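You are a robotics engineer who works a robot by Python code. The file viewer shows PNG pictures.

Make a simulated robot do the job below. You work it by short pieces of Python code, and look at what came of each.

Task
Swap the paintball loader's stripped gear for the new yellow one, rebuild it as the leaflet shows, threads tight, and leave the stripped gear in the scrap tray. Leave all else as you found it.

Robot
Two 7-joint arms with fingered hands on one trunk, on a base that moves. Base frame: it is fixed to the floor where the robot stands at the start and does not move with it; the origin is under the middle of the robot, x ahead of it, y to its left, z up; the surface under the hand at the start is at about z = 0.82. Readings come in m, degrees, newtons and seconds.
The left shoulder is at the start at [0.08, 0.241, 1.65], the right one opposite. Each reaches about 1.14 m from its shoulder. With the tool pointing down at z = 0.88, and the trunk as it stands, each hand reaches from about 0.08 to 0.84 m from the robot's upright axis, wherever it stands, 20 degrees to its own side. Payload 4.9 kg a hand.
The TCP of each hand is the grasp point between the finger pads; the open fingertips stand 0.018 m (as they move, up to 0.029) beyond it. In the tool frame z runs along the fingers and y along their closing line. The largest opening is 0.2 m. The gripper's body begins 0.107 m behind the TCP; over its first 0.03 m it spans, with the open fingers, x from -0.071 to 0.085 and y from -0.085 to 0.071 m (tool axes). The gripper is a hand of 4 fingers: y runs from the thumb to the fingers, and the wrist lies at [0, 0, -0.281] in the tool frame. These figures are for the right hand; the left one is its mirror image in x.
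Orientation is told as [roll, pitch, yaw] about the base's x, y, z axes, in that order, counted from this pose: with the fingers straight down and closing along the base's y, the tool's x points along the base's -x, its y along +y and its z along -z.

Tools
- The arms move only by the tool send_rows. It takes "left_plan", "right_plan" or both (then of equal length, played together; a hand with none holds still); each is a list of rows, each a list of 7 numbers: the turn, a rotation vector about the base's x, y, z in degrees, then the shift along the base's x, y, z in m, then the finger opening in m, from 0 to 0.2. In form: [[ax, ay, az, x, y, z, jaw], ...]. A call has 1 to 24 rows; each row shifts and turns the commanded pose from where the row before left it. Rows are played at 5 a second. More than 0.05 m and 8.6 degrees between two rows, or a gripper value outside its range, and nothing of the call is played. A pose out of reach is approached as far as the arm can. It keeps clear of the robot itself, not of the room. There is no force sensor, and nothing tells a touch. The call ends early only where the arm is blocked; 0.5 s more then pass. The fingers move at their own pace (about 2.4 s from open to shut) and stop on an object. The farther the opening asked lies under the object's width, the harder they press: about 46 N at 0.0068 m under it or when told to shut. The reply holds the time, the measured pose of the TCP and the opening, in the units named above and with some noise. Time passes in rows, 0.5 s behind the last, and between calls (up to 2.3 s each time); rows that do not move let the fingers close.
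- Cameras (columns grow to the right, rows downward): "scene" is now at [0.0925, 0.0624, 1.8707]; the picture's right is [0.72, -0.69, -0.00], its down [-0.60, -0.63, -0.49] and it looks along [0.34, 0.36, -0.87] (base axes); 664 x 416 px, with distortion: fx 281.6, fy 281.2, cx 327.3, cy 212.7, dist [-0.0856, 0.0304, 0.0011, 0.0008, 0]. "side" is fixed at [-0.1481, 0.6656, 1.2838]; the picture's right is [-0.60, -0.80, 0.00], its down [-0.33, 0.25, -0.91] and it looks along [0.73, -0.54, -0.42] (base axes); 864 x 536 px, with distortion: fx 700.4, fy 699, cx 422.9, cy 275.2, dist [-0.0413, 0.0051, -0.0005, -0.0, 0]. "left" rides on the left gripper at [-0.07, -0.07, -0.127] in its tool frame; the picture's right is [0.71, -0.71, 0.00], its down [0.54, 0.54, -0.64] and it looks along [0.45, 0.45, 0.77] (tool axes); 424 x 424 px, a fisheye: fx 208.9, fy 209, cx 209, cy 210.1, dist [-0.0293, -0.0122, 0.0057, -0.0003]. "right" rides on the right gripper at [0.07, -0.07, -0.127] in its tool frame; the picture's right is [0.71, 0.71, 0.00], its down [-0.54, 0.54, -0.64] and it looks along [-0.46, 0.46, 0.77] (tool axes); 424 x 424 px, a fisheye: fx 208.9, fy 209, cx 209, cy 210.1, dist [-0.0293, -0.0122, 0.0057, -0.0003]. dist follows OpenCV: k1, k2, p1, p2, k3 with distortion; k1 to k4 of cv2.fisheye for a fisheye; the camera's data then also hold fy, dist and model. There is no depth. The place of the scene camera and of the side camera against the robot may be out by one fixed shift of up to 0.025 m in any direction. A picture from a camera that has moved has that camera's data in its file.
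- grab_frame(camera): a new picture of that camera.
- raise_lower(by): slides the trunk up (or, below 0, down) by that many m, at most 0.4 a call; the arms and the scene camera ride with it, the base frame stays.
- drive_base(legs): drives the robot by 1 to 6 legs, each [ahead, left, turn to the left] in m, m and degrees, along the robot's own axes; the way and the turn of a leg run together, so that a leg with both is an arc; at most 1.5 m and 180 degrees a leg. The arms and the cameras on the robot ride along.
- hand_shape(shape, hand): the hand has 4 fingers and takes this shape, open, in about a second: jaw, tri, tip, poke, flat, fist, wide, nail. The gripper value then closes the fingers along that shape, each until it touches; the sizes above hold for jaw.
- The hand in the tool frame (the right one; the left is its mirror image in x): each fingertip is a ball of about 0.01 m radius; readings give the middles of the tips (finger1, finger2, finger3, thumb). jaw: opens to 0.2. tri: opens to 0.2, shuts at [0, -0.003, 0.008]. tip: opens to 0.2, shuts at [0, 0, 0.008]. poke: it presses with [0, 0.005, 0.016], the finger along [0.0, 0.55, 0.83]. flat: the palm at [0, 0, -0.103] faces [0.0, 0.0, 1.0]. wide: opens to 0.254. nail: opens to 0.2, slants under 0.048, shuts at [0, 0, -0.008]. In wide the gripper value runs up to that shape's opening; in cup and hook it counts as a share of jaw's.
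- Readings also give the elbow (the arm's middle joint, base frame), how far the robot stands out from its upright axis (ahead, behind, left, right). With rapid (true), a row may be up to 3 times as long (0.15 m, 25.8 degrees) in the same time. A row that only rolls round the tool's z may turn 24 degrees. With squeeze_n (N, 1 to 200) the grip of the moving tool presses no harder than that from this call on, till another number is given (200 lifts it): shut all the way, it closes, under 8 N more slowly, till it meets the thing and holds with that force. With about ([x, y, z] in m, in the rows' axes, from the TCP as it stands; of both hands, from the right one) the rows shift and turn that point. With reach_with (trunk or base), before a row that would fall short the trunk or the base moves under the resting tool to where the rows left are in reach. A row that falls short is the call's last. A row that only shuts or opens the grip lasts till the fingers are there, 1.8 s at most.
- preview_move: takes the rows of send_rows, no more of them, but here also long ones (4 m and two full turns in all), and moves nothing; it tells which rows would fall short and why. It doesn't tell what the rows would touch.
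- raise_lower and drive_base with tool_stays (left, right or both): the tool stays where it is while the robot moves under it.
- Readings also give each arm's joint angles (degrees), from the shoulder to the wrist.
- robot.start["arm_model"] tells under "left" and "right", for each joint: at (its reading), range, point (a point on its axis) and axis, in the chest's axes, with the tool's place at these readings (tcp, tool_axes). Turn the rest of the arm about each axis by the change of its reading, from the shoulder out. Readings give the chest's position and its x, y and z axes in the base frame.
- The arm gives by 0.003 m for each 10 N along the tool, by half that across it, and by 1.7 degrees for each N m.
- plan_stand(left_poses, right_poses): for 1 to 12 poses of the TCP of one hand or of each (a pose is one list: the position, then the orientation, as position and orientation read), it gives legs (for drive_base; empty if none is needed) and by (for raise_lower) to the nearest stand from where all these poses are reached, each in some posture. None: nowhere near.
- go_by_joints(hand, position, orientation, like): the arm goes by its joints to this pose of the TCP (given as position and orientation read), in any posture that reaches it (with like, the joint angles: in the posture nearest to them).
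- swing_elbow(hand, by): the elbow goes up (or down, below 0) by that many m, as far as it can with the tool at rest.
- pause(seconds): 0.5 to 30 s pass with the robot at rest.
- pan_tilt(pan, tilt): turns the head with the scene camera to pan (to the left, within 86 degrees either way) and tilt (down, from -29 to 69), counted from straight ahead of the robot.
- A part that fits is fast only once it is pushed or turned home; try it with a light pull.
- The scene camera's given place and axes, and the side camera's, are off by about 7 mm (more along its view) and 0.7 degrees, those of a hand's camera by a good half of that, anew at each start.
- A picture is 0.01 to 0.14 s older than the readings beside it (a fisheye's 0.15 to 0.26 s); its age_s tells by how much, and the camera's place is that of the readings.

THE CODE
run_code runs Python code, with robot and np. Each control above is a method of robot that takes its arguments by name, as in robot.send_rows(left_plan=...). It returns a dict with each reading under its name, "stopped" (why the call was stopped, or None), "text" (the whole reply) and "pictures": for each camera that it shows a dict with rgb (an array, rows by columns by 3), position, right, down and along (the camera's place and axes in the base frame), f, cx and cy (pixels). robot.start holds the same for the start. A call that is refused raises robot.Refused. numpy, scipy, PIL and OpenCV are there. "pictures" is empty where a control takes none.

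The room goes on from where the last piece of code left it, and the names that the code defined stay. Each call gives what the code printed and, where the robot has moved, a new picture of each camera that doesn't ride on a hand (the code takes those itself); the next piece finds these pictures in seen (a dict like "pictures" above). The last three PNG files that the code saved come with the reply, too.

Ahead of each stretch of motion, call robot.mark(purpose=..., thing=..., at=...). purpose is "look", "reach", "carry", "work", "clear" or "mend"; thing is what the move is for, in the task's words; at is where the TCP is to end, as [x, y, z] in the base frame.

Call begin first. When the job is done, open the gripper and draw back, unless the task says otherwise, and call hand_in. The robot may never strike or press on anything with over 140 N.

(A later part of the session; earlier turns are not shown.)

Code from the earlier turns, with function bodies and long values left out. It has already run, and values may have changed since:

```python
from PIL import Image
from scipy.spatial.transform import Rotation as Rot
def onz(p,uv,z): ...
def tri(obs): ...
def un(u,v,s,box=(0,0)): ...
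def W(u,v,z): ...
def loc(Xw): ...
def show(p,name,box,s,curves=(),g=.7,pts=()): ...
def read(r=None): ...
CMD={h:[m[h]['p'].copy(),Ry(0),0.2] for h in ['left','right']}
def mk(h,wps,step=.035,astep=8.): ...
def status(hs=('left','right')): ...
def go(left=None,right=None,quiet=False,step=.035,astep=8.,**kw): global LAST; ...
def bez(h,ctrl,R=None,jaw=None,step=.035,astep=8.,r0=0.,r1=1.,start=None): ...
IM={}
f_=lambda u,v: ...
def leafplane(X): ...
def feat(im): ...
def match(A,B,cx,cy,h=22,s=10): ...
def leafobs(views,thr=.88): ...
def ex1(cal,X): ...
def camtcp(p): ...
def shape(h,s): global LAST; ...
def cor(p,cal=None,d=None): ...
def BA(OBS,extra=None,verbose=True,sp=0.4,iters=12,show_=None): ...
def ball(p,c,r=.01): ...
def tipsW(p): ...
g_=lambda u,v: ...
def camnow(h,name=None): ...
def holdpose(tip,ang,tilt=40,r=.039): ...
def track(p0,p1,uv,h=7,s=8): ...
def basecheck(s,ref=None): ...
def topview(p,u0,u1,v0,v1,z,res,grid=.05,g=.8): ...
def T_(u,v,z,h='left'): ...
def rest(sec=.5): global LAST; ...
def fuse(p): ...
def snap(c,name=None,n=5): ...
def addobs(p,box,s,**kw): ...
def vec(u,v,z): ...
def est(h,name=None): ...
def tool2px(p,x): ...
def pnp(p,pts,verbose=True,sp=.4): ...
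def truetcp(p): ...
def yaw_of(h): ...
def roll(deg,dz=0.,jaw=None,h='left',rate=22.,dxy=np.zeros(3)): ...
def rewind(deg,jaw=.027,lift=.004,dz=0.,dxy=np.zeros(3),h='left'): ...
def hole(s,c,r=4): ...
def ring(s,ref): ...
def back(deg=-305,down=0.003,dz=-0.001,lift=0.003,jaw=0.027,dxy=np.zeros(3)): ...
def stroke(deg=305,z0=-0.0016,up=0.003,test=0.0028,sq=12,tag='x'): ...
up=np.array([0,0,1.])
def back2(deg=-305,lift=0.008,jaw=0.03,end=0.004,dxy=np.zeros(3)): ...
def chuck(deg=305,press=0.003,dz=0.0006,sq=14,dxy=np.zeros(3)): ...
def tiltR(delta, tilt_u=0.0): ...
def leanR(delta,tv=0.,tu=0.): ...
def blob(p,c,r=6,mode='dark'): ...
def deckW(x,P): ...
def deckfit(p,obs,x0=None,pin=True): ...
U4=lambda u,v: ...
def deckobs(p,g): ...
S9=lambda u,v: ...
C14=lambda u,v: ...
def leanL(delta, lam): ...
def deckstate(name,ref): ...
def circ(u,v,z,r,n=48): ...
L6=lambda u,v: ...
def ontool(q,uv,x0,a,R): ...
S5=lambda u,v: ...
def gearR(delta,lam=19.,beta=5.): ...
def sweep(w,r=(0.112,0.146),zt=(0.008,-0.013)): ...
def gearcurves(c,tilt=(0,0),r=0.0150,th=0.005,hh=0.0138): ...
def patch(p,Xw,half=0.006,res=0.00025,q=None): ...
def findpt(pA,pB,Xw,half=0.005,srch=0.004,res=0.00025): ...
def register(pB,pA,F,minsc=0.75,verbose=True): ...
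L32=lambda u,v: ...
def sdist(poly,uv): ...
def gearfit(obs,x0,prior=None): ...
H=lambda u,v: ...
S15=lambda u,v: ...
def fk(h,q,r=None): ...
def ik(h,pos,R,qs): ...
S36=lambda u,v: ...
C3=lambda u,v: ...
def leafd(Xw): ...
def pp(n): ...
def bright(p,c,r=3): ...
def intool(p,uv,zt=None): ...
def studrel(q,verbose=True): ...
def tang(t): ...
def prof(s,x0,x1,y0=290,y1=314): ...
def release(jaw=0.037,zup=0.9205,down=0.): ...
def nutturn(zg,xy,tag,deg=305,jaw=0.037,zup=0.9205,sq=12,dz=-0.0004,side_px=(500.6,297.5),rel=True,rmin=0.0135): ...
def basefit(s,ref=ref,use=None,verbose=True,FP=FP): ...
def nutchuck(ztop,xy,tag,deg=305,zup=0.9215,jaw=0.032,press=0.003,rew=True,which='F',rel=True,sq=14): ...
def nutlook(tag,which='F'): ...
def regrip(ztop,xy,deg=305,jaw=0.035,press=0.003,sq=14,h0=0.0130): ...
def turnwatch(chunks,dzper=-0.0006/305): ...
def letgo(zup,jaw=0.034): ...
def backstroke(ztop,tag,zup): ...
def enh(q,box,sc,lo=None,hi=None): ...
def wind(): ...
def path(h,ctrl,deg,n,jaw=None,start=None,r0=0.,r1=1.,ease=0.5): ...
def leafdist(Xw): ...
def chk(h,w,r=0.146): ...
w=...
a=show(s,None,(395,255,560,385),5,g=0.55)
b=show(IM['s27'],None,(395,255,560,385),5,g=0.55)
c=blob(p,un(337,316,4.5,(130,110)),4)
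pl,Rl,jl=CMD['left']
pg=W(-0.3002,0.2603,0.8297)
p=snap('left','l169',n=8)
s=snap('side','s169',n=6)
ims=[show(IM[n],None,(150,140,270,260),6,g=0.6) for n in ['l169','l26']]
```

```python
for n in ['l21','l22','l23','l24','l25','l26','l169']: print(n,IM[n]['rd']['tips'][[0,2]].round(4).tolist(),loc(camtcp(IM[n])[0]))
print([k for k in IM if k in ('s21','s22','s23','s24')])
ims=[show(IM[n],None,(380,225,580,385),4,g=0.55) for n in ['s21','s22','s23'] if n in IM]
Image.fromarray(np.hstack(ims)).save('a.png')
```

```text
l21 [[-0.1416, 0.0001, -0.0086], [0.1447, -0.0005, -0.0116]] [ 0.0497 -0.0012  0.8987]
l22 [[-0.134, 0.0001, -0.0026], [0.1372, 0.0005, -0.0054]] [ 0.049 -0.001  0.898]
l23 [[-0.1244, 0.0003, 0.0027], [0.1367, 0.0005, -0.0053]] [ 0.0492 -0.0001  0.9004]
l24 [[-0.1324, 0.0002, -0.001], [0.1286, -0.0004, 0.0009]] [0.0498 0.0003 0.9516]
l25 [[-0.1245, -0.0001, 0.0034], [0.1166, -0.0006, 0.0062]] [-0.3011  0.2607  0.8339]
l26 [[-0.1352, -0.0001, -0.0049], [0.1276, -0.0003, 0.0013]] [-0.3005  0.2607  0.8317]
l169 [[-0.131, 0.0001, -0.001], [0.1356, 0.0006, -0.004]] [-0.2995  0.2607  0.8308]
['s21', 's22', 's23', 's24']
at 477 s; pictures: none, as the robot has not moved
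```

```python
robot.mark(purpose='carry',thing='blue paddle with washer',at=list(map(float,W(0.050,-0.001,0.898))))
pl,Rl,jl=CMD['left']; p1=pl+up*0.005; p2=pl+up*0.016
w=[(p1,Rl,jl,1),(p2,Rl,jl,1)]+path('left',[W(-0.30,0.26,0.95),W(-0.33,0.0,0.97),W(-0.15,-0.04,0.98),W(0.0495,-0.0008,0.99),W(0.0495,-0.0008,0.9345)],60,22,start=(p2,Rl,jl),r0=0.35,r1=0.95,ease=0.7)
rows=chk('left',w,r=0.135); print([loc(a[0]).round(3).tolist() for a in w[::2]])
if min(min(leafdist(a[0]+a[1]@np.array([sg*0.135,0,0])) for sg in(1,-1)) for a in w)>0.04:
    go(left=w,squeeze_n=8); print(read()['left']['tips'].round(4).tolist())
    p=snap('left','l170',n=10); s=snap('side','s170',n=10)
    show(p,'a.png',(140,120,280,260),7,g=0.6)
    show(s,'b.png',(440,220,560,320),8,g=0.6)
```

```text
rows 24 max step 0.035 deg 4.5
leaf clearance [np.float64(0.063), np.float64(0.063), np.float64(0.063), np.float64(0.064), np.float64(0.064), np.float64(0.064), np.float64(0.062), np.float64(0.058), np.float64(0.061), np.float64(0.07), np.float64(0.078), np.float64(0.089), np.float64(0.101), np.float64(0.111), np.float64(0.115), np.float64(0.116), np.float64(0.114), np.float64(0.108), np.float64(0.101), np.float64(0.092), np.float64(0.082), np.float64(0.071), np.float64(0.06), np.float64(0.055)]
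[[-0.3, 0.26, 0.835], [-0.3, 0.259, 0.856], [-0.301, 0.244, 0.885], [-0.299, 0.205, 0.914], [-0.287, 0.153, 0.937], [-0.259, 0.096, 0.954], [-0.211, 0.046, 0.966], [-0.151, 0.013, 0.972], [-0.087, -0.003, 0.974], [-0.028, -0.007, 0.97], [0.019, -0.005, 0.961], [0.047, -0.001, 0.944]]
left t 483.4 loc [ 0.0485 -0.      0.9385] rpy [  0.1   0.  -19.5] jaw 0.0192 meas-cmd mm [0.6 1.1 4. ] deg [ 0.1 -0.   0.1] q [-14.  -7.  -4. 106.  -1. -98.  89.] chest z 1.6492
[[-0.1154, 0.0001, 0.006], [-0.0003, 0.0203, -0.0079], [0.1152, 0.0005, 0.0052], [0.0006, -0.0184, -0.008]]
at 483 s; pictures: scene, side, a.png, b.png
```

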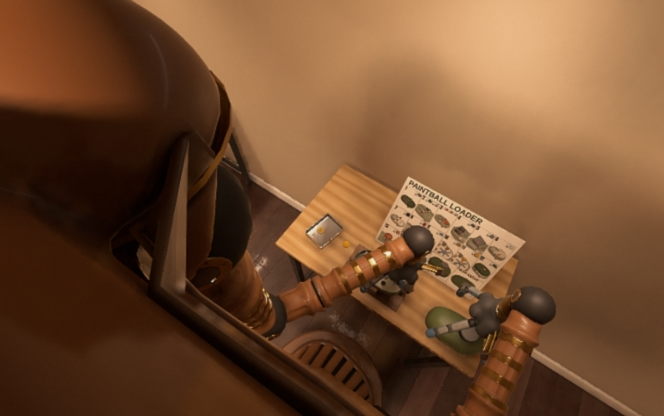

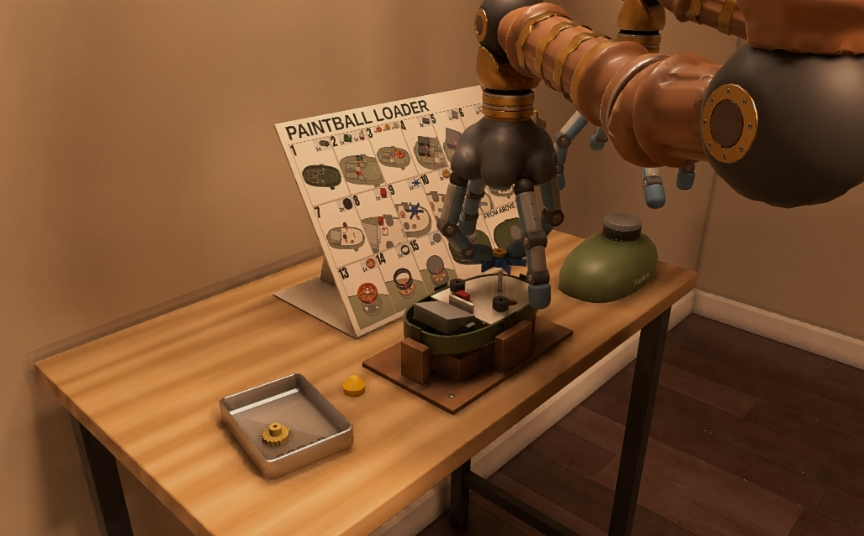

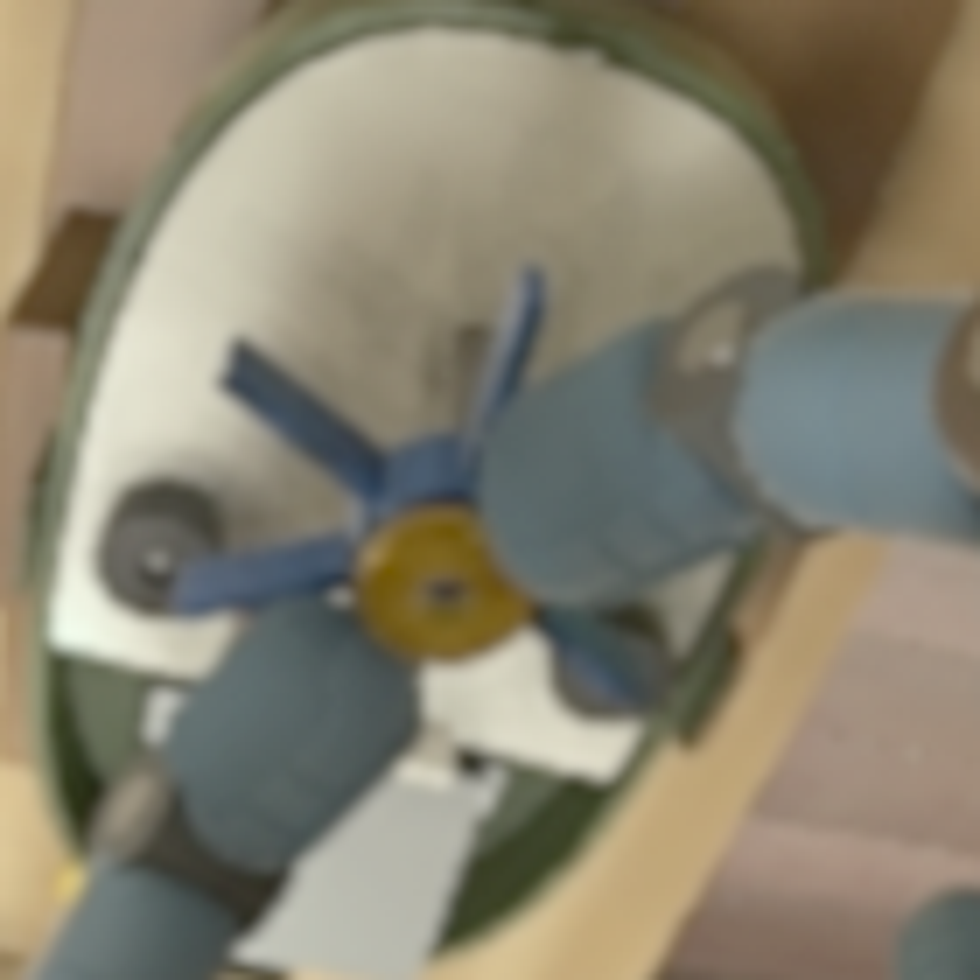

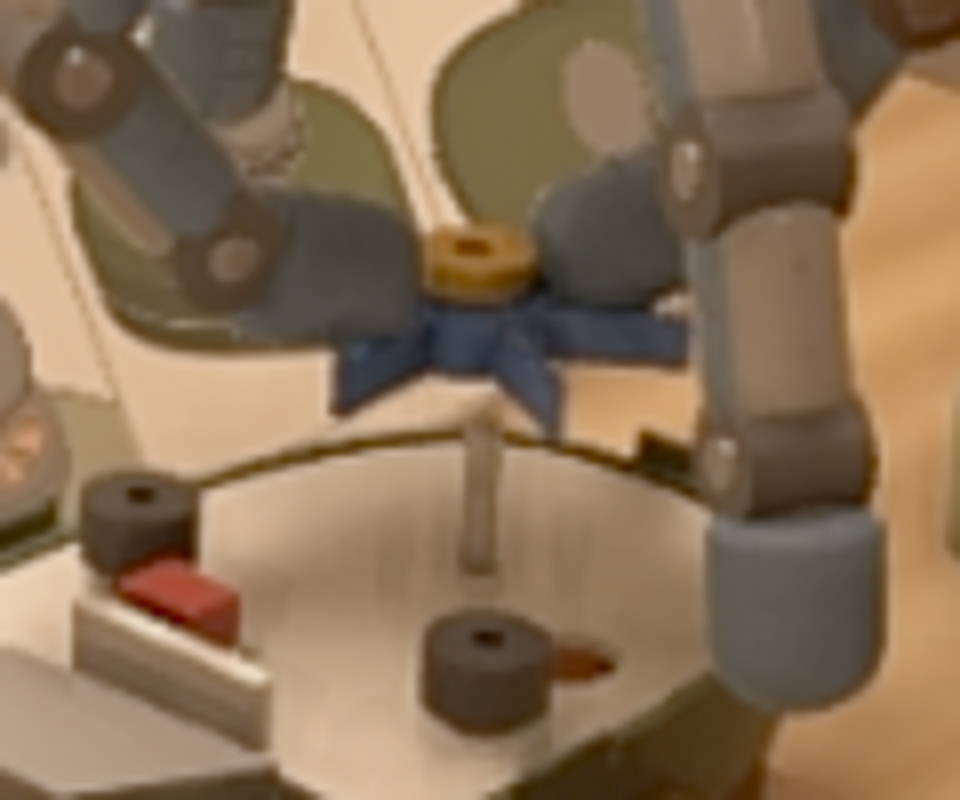

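```python
p=IM['l170']; s=IM['s170']; a,R=camtcp(p); print('tcp',loc(a))
show(p,'a.png',(180,158,230,218),16,g=0.7)
show(s,'b.png',(478,240,524,296),18,g=0.6)
# reference: same measurement when the paddle sat on the shaft / just came off it
for n,uv in [('l22',un(235,315,10,(180,175))),('l24',un(238,318,10,(180,175))),('l26',un(237,300,10,(180,175))),('l169',un(322,392,6,(150,140))),('l170',un(441,590,7,(140,120)))]:
    print(n,(intool(IM[n],np.array(uv),-0.0068)*1e3).round(1))
```

```text
tcp [ 0.048  -0.0011  0.9376]
l22 [-1.2  0.3 -6.8]
l24 [-0.8  0.4 -6.8]
l26 [-2.1 -0.9 -6.8]
l169 [-1.8 -0.6 -6.8]
l170 [-3.  -1.  -6.8]
at 483 s; pictures: a.png, b.png
```

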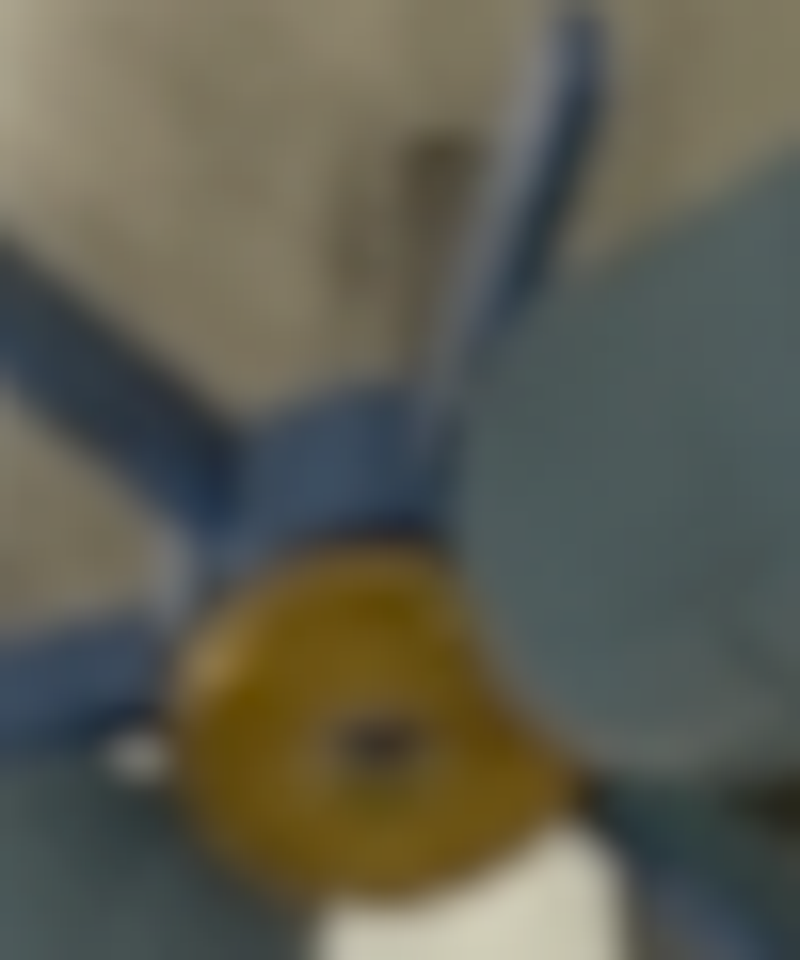

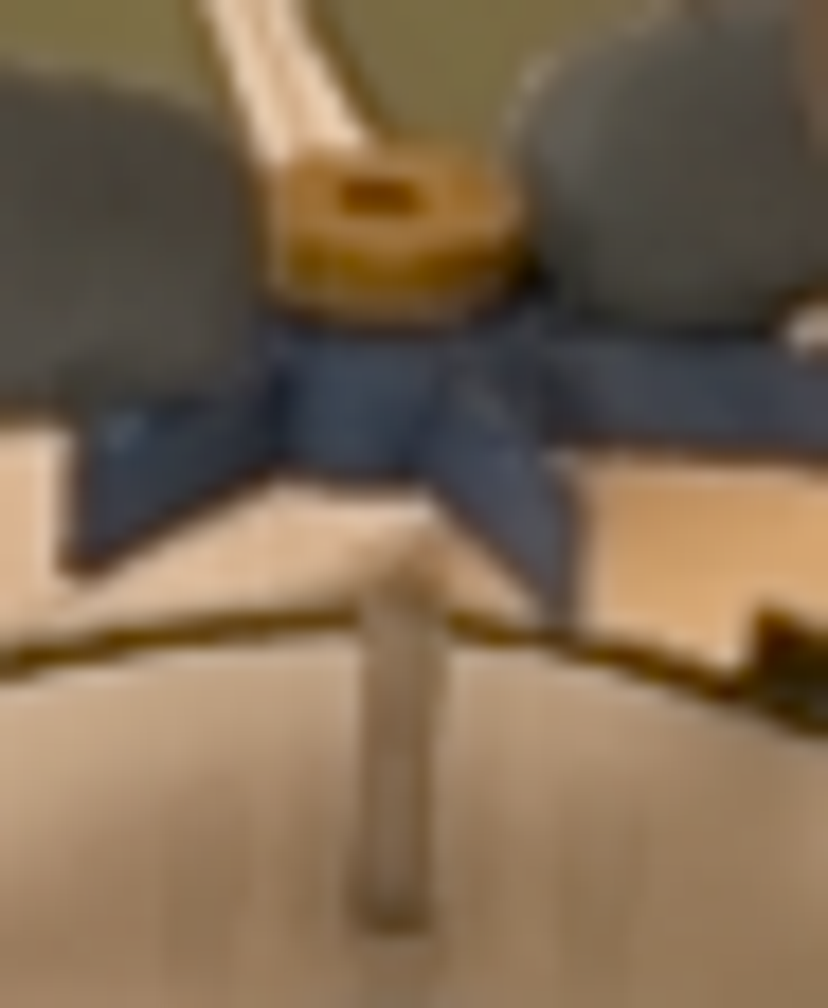

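```python
p=IM['l170']; s=IM['s170']; cp=cor(p); cs=cor(s); a,R=camtcp(p)
hb=np.array(un(442,183,16,(180,158))); hw=np.array(un(378,752,16,(180,158)))
sb_=np.array(un(392,918,18,(478,240))); sw=np.array(un(390,197,18,(478,240)))
print('shaft hand',loc(onz(cp,hb,0.8878)),'side',loc(onz(cs,sb_,0.8878)),'tri',loc(tri([(cp,hb),(cs,sb_)])[0]),tri([(cp,hb),(cs,sb_)])[1])
print('washer hand',loc(onz(cp,hw,a[2]+0.0068)),'side',loc(onz(cs,sw,a[2]+0.0068)),'tri',loc(tri([(cp,hw),(cs,sw)])[0]),tri([(cp,hw),(cs,sw)])[1])
# paddle model fit from blade tip tops in the hand camera
def padpts(x):
    Rp=Rot.from_rotvec(x[3:6],degrees=True).as_matrix()
    return lambda r,an,z:np.array(x[:3])+Rp@np.array([r*np.cos(np.radians(an)),r*np.sin(np.radians(an)),z])
ims=[show(IM[n],None,(155,145,245,235),7,g=0.6) for n in ['l170','l24']]
Image.fromarray(np.hstack(ims)).save('a.png')
q=dict(IM['l24']); q.pop('d',None); a2,R2=camtcp(q); print('l24 tcp',loc(a2))
```

```text
shaft hand [ 0.0506 -0.0022  0.8878] side [ 0.0507 -0.0035  0.8878] tri [ 0.0508 -0.0027  0.8876] [0.0006, 0.0006]
washer hand [0.0498 0.0004 0.9444] side [ 0.0487 -0.0015  0.9444] tri [ 0.0497 -0.0001  0.9438] [0.0005, 0.0005]
l24 tcp [0.0498 0.0003 0.9516]
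at 483 s; pictures: a.png
```

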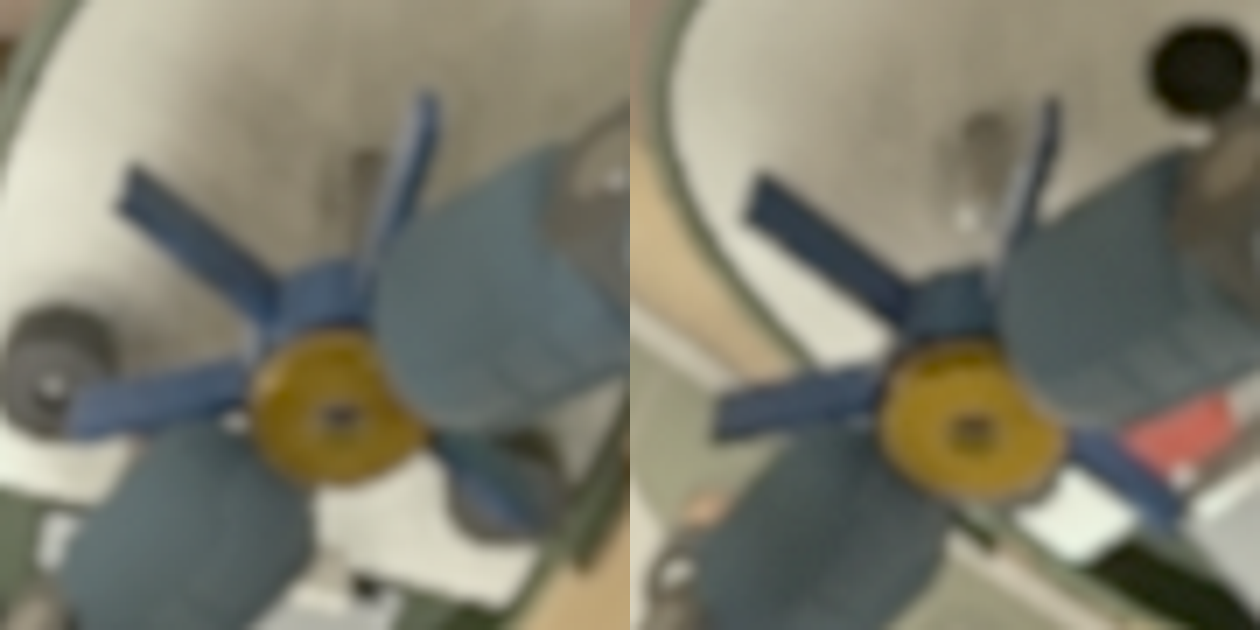

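```python
pl,Rl,jl=CMD['left']; d=vec(0.0007,-0.0022,0)
go(left=[(pl+d*0.7-up*0.005,Rl,jl,1),(pl+d-up*0.010,Rl,jl,1),(pl+d-up*0.0125,Rl,jl,1)],squeeze_n=8); print(read()['left']['tips'].round(4).tolist())
p=snap('left','l171',n=12); s=snap('side','s171',n=12); print('tcp',loc(camtcp(p)[0]))
show(p,'a.png',(180,158,230,218),16,g=0.7)
show(s,'b.png',(478,240,524,296),18,g=0.6)
```

```text
left t 484.5 loc [ 0.0511 -0.0031  0.9246] rpy [  0.1   0.1 -18.8] jaw 0.0185 meas-cmd mm [ 0.1 -0.9  2.6] deg [0.1 0.1 0.8] q [-14.  -8.  -5. 104.  -1. -96.  90.] chest z 1.6492
[[-0.1176, 0.0002, 0.006], [-0.0003, 0.0203, -0.0079], [0.1151, 0.0007, 0.0056], [0.0006, -0.0184, -0.008]]
tcp [ 0.0507 -0.0028  0.9242]
at 484 s; pictures: scene, side, a.png, b.png
```

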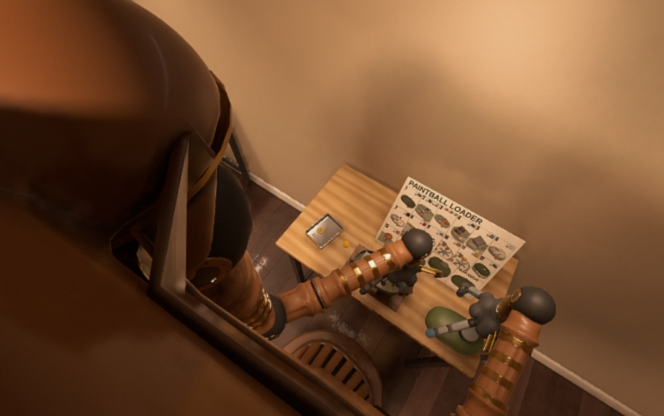

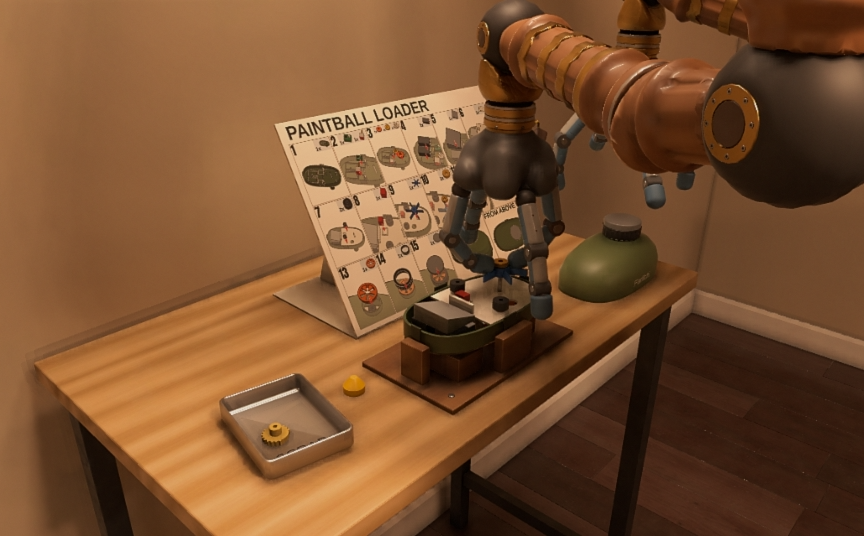

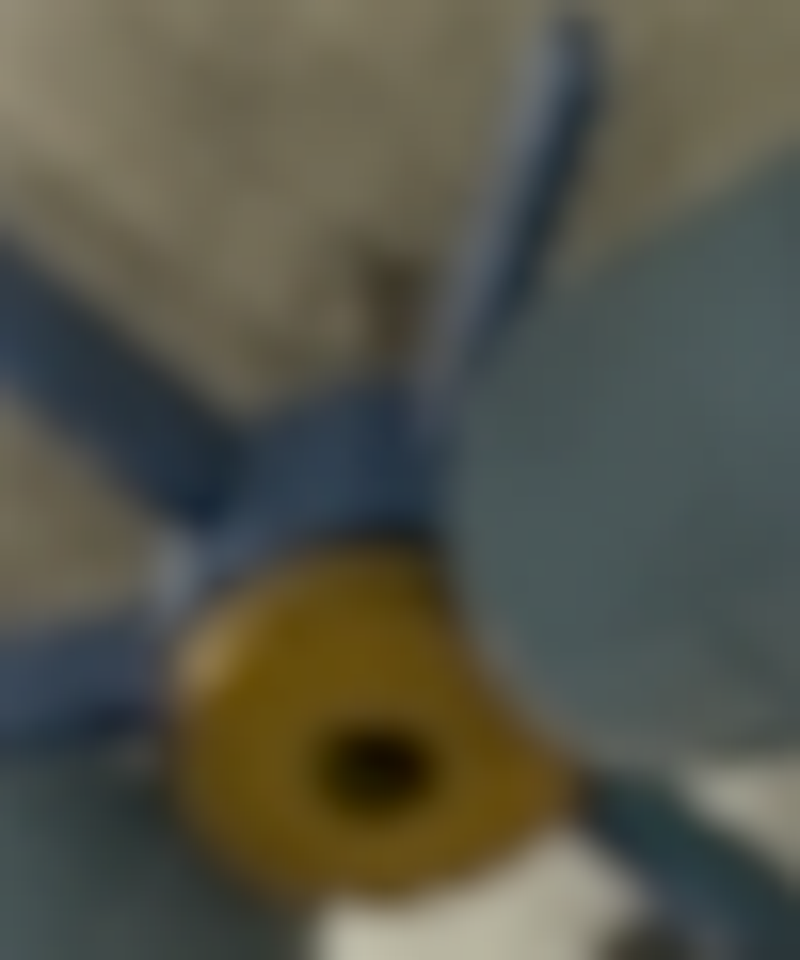

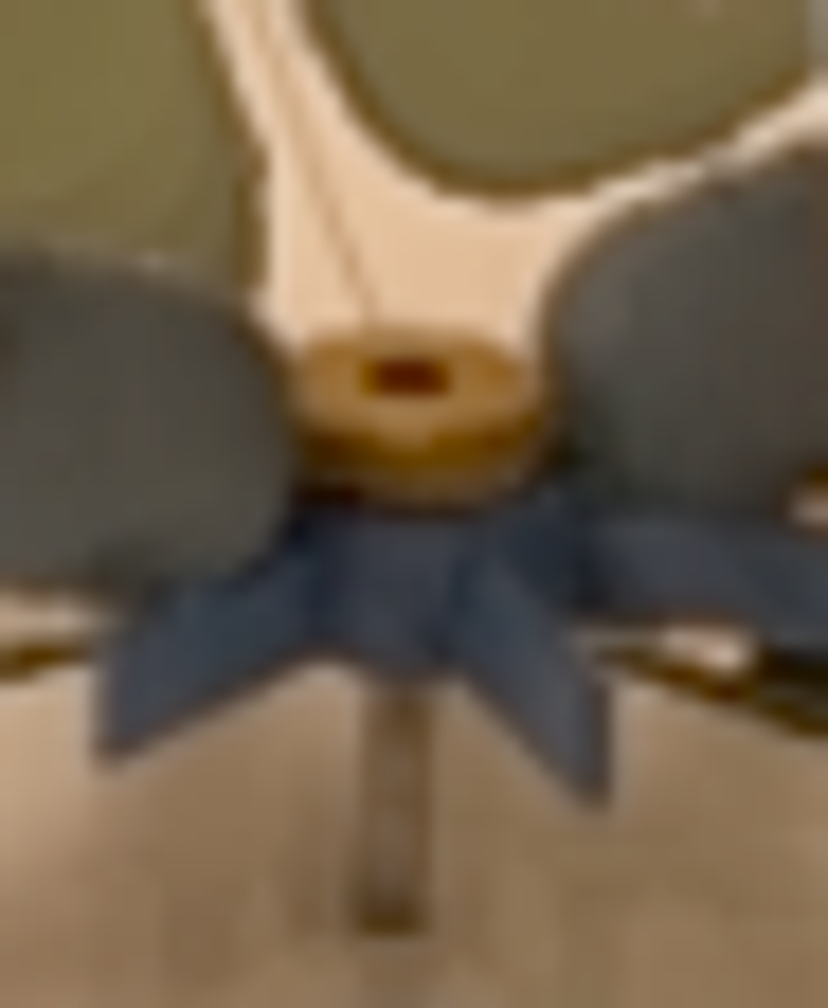

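```python
p=IM['l171']; s=IM['s171']; cp=cor(p); cs=cor(s); a,R=camtcp(p)
hb=np.array(un(393,290,16,(180,158))); hw=np.array(un(376,757,16,(180,158)))
sb_=np.array(un(390,918,18,(478,240))); sw=np.array(un(412,378,18,(478,240)))
A=loc(tri([(cp,hb),(cs,sb_)])[0]); B=loc(tri([(cp,hw),(cs,sw)])[0])
print('shaft hand',loc(onz(cp,hb,0.8878)),'side',loc(onz(cs,sb_,0.8878)),'tri',A)
print('washer hand',loc(onz(cp,hw,a[2]+0.0064)),'side',loc(onz(cs,sw,a[2]+0.0064)),'tri',B)
e=(A-B)[:2]; print(e*1e3)
```

```text
shaft hand [ 0.0526 -0.0012  0.8878] side [ 0.0506 -0.0034  0.8878] tri [ 0.0522 -0.0017  0.8868]
washer hand [ 0.0518 -0.0014  0.9306] side [ 0.0499 -0.0033  0.9306] tri [ 0.0514 -0.0018  0.9298]
[0.8083 0.1134]
at 484 s; pictures: none, as the robot has not moved
```

```python
pl,Rl,jl=CMD['left']; d=vec(0.0004,0.0001,0)
go(left=[(pl+d-up*0.003,Rl,jl,1),(pl+d-up*0.006,Rl,jl,1)],squeeze_n=8); print(read()['left']['tips'].round(4).tolist())
p=snap('left','l172',n=8); s=snap('side','s172',n=8); print('tcp',loc(camtcp(p)[0]))
for uv in [(173,171),(216,159),(203,205),(167,204)]: print(uv,track(IM['l171'],p,uv,h=6,s=4))
ims=[show(IM[n],None,(155,145,245,235),7,g=0.6) for n in ['l171','l172']]
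Image.fromarray(np.hstack(ims)).save('a.png')
show(s,'b.png',(478,245,524,301),14,g=0.6)
```

```text
left t 485.2 loc [ 0.051 -0.003  0.918] rpy [  0.1   0.1 -18.9] jaw 0.0189 meas-cmd mm [-0.1 -0.4  2. ] deg [0.1 0.1 0.7] q [-14.  -8.  -5. 103.  -1. -96.  90.] chest z 1.6492
[[-0.1146, 0.0, 0.0058], [-0.0003, 0.0203, -0.0079], [0.1152, 0.0001, 0.0056], [0.0006, -0.0184, -0.008]]
tcp [ 0.0504 -0.0036  0.918 ]
(173, 171) ([0.25, -0.25999999046325684], 1.0)
(216, 159) ([0.3199999928474426, 0.17000000178813934], 0.97)
(203, 205) ([0.05999999865889549, -0.11999999731779099], 0.99)
(167, 204) ([-1.2100000381469727, 1.7899999618530273], 0.83)
at 485 s; pictures: scene, side, a.png, b.png
```

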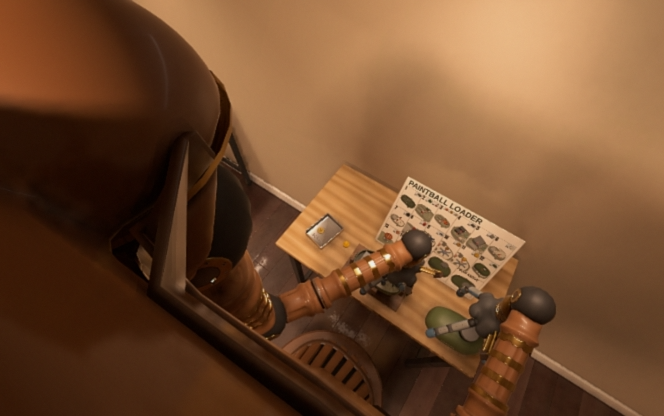

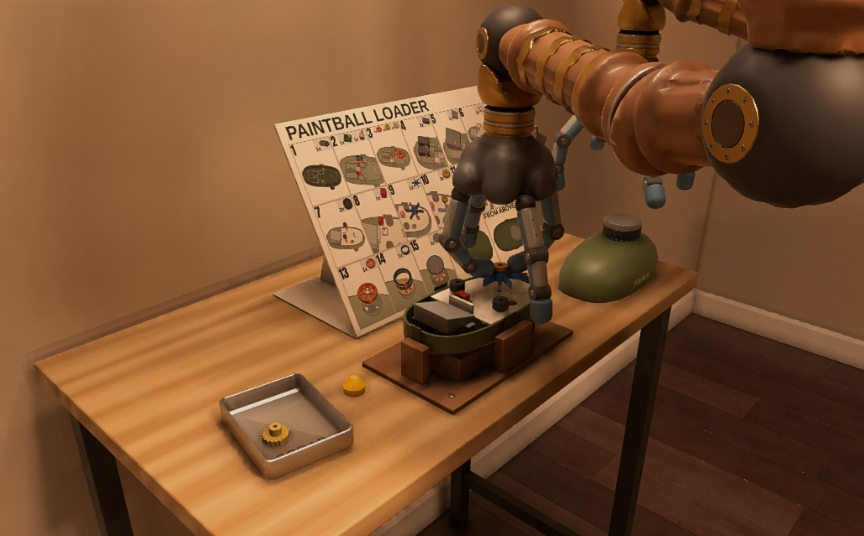

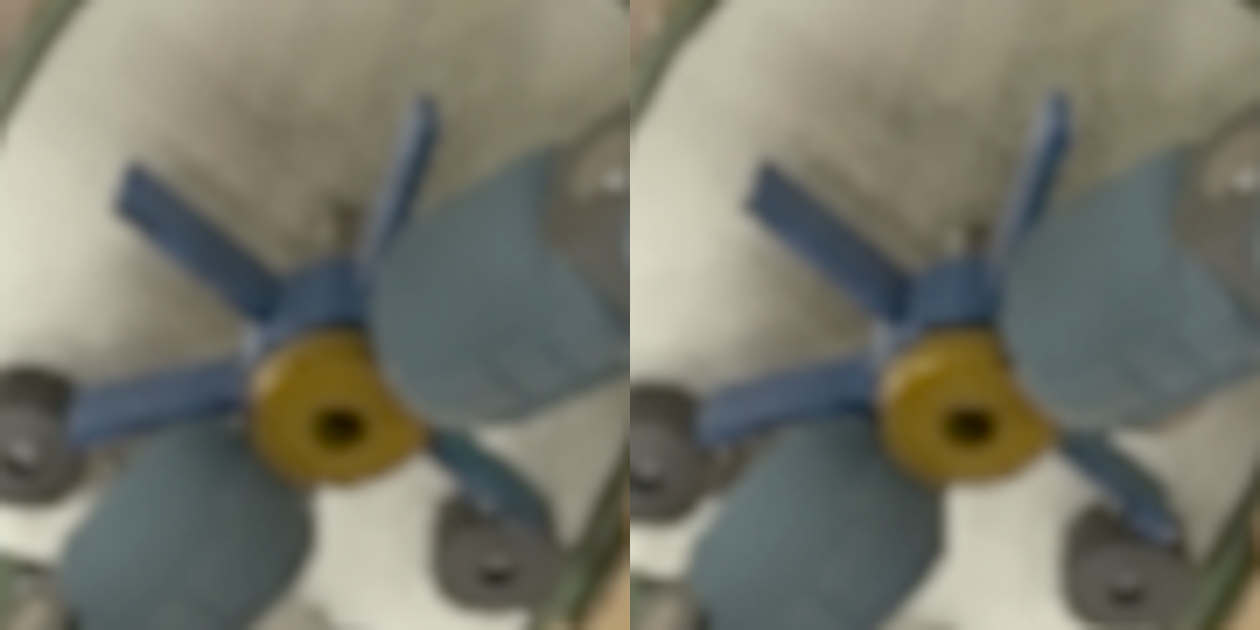

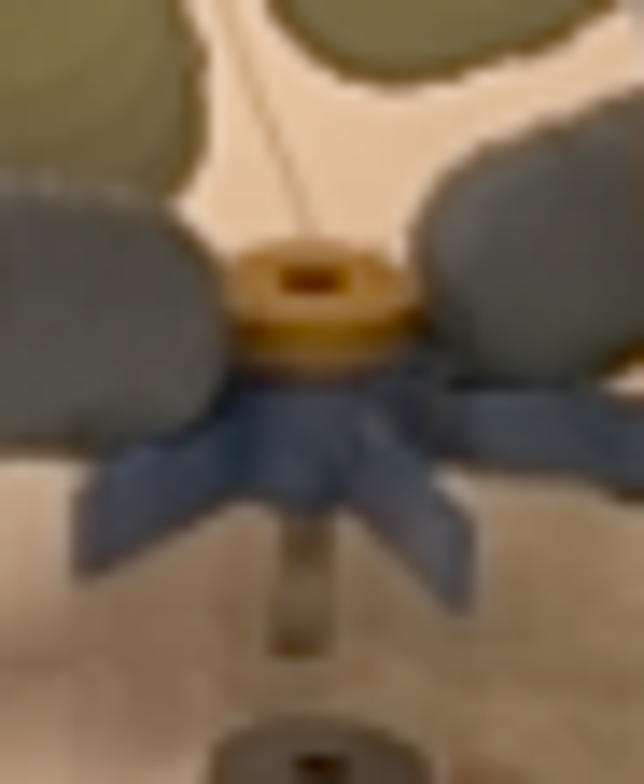

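```python
pl,Rl,jl=CMD['left']
go(left=[(pl-up*0.005,Rl,jl,1),(pl-up*0.009,Rl,jl,1),(pl-up*0.012,Rl,jl,1)],squeeze_n=8); print(read()['left']['tips'].round(4).tolist())
p=snap('left','l173',n=8); s=snap('side','s173',n=8); print('tcp',loc(camtcp(p)[0]))
for uv in [(173,171),(216,159),(203,205)]: print(uv,track(IM['l172'],p,uv,h=6,s=4))
ims=[show(IM[n],None,(155,145,245,235),7,g=0.6) for n in ['l172','l173']]
Image.fromarray(np.hstack(ims)).save('a.png')
show(s,'b.png',(478,250,524,306),14,g=0.6)
```

```text
left t 486.1 loc [ 0.0494 -0.0028  0.9068] rpy [  0.1   0.1 -18.9] jaw 0.0189 meas-cmd mm [-0.2  1.2  2.8] deg [0.1 0.1 0.7] q [-14.  -8.  -5. 102.  -1. -94.  90.] chest z 1.6492
[[-0.1146, 0.0, 0.0058], [-0.0003, 0.0203, -0.0079], [0.1152, 0.0001, 0.0056], [0.0006, -0.0184, -0.008]]
tcp [ 0.0494 -0.0037  0.9056]
(173, 171) ([-0.029999999329447746, -0.5699999928474426], 0.99)
(216, 159) ([0.09000000357627869, 0.15000000596046448], 0.95)
(203, 205) (None, 0)
at 486 s; pictures: scene, side, a.png, b.png
```

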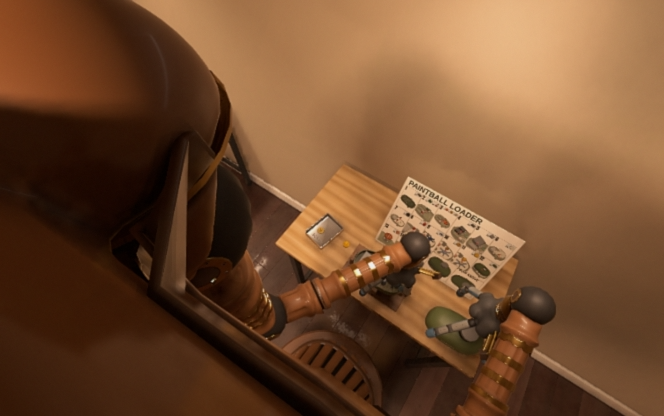

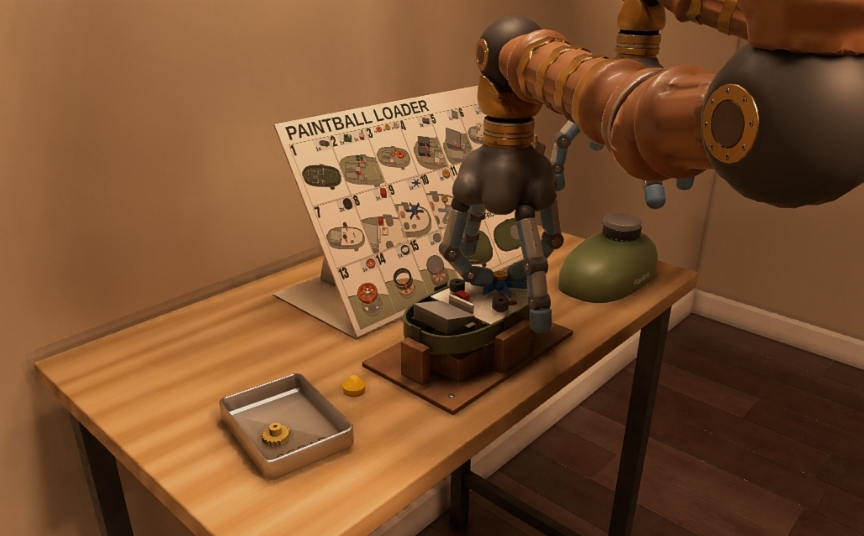

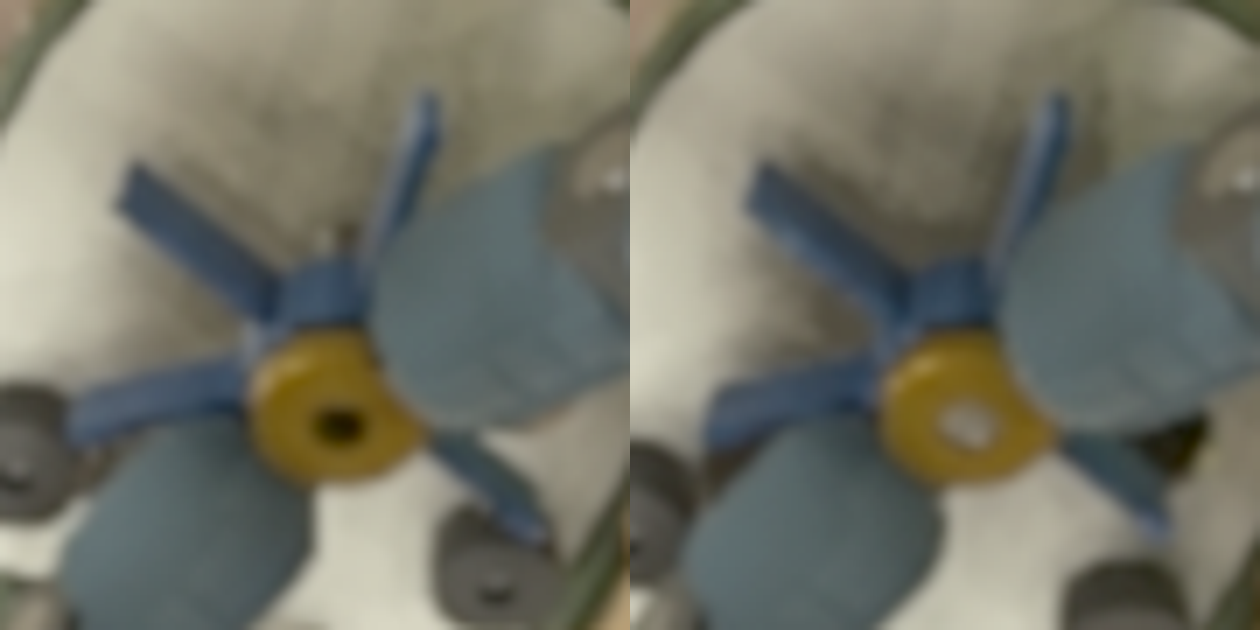

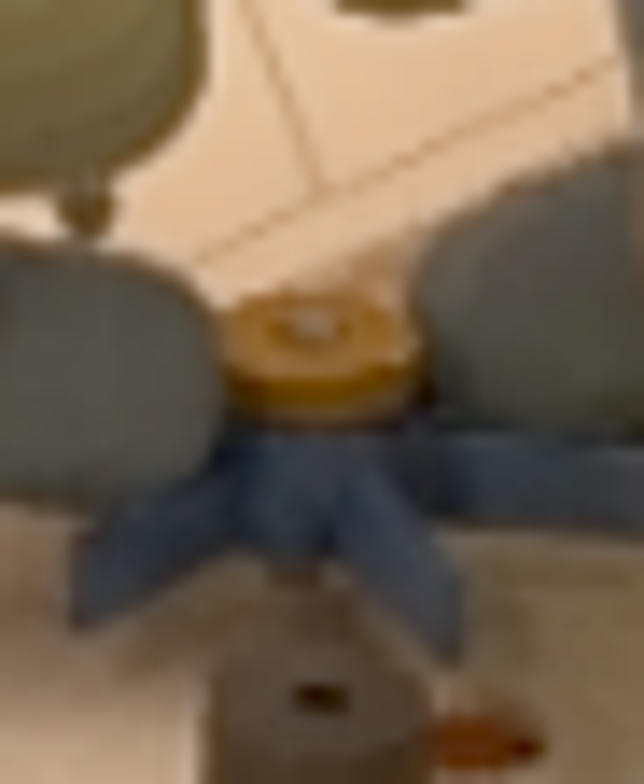

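```python
pl,Rl,jl=CMD['left']; pe=pl.copy(); pe[2]=0.8950
go(left=[(pl+(pe-pl)*0.55,Rl,jl,1),(pe,Rl,jl,1)],squeeze_n=8)
p=snap('left','l174a',n=5); print([track(IM['l173'],p,uv,h=6,s=4) for uv in [(173,171),(216,159)]])
robot.mark(purpose='clear',thing='blue paddle with washer',at=list(map(float,pe+up*0.03)))
go(left=[(pe,Rl,0.036,1),(pe+up*0.008,Rl,0.036,1),(pe+up*0.028,Rl,0.038,1)],squeeze_n=8)
p=snap('left','l174',n=8); s=snap('side','s174',n=8)
ims=[show(IM[n],None,(145,125,265,245),5.5,g=0.6) for n in ['l174a','l174']]
Image.fromarray(np.hstack(ims)).save('a.png')
print([k for k in IM if k in('s19','s20','s18')])
ims=[show(IM[n],None,(465,250,540,320),9,g=0.6) for n in ['s174','s19'] if n in IM]
Image.fromarray(np.hstack(ims)).save('b.png')
show(s,'c.png',(330,360,380,410),14,g=0.6,curves=[circ(-0.168,0.038,0.8218,0.0128),circ(-0.168,0.038,0.829,0.0128),circ(-0.168,0.038,0.8423,0.003)])
```

```text
left t 486.8 loc [ 0.0502 -0.0025  0.9   ] rpy [  0.1   0.  -18.9] jaw 0.0191 meas-cmd mm [0.3 0.5 5. ] deg [ 0.1 -0.   0.7] q [-14.  -8.  -5. 100.  -1. -93.  90.] chest z 1.6494
[([0.07999999821186066, -0.09000000357627869], 0.99), ([-0.0, 0.1599999964237213], 0.96)]
left t 488.7 loc [ 0.0497 -0.0033  0.925 ] rpy [  0.1   0.  -18.9] jaw 0.0381 meas-cmd mm [-0.6  0.9  2. ] deg [ 0.1 -0.   0.7] q [-14.  -8.  -5. 104.  -1. -96.  90.] chest z 1.6492
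['s18', 's19', 's20']
at 489 s; pictures: scene, side, a.png, b.png, c.png
```

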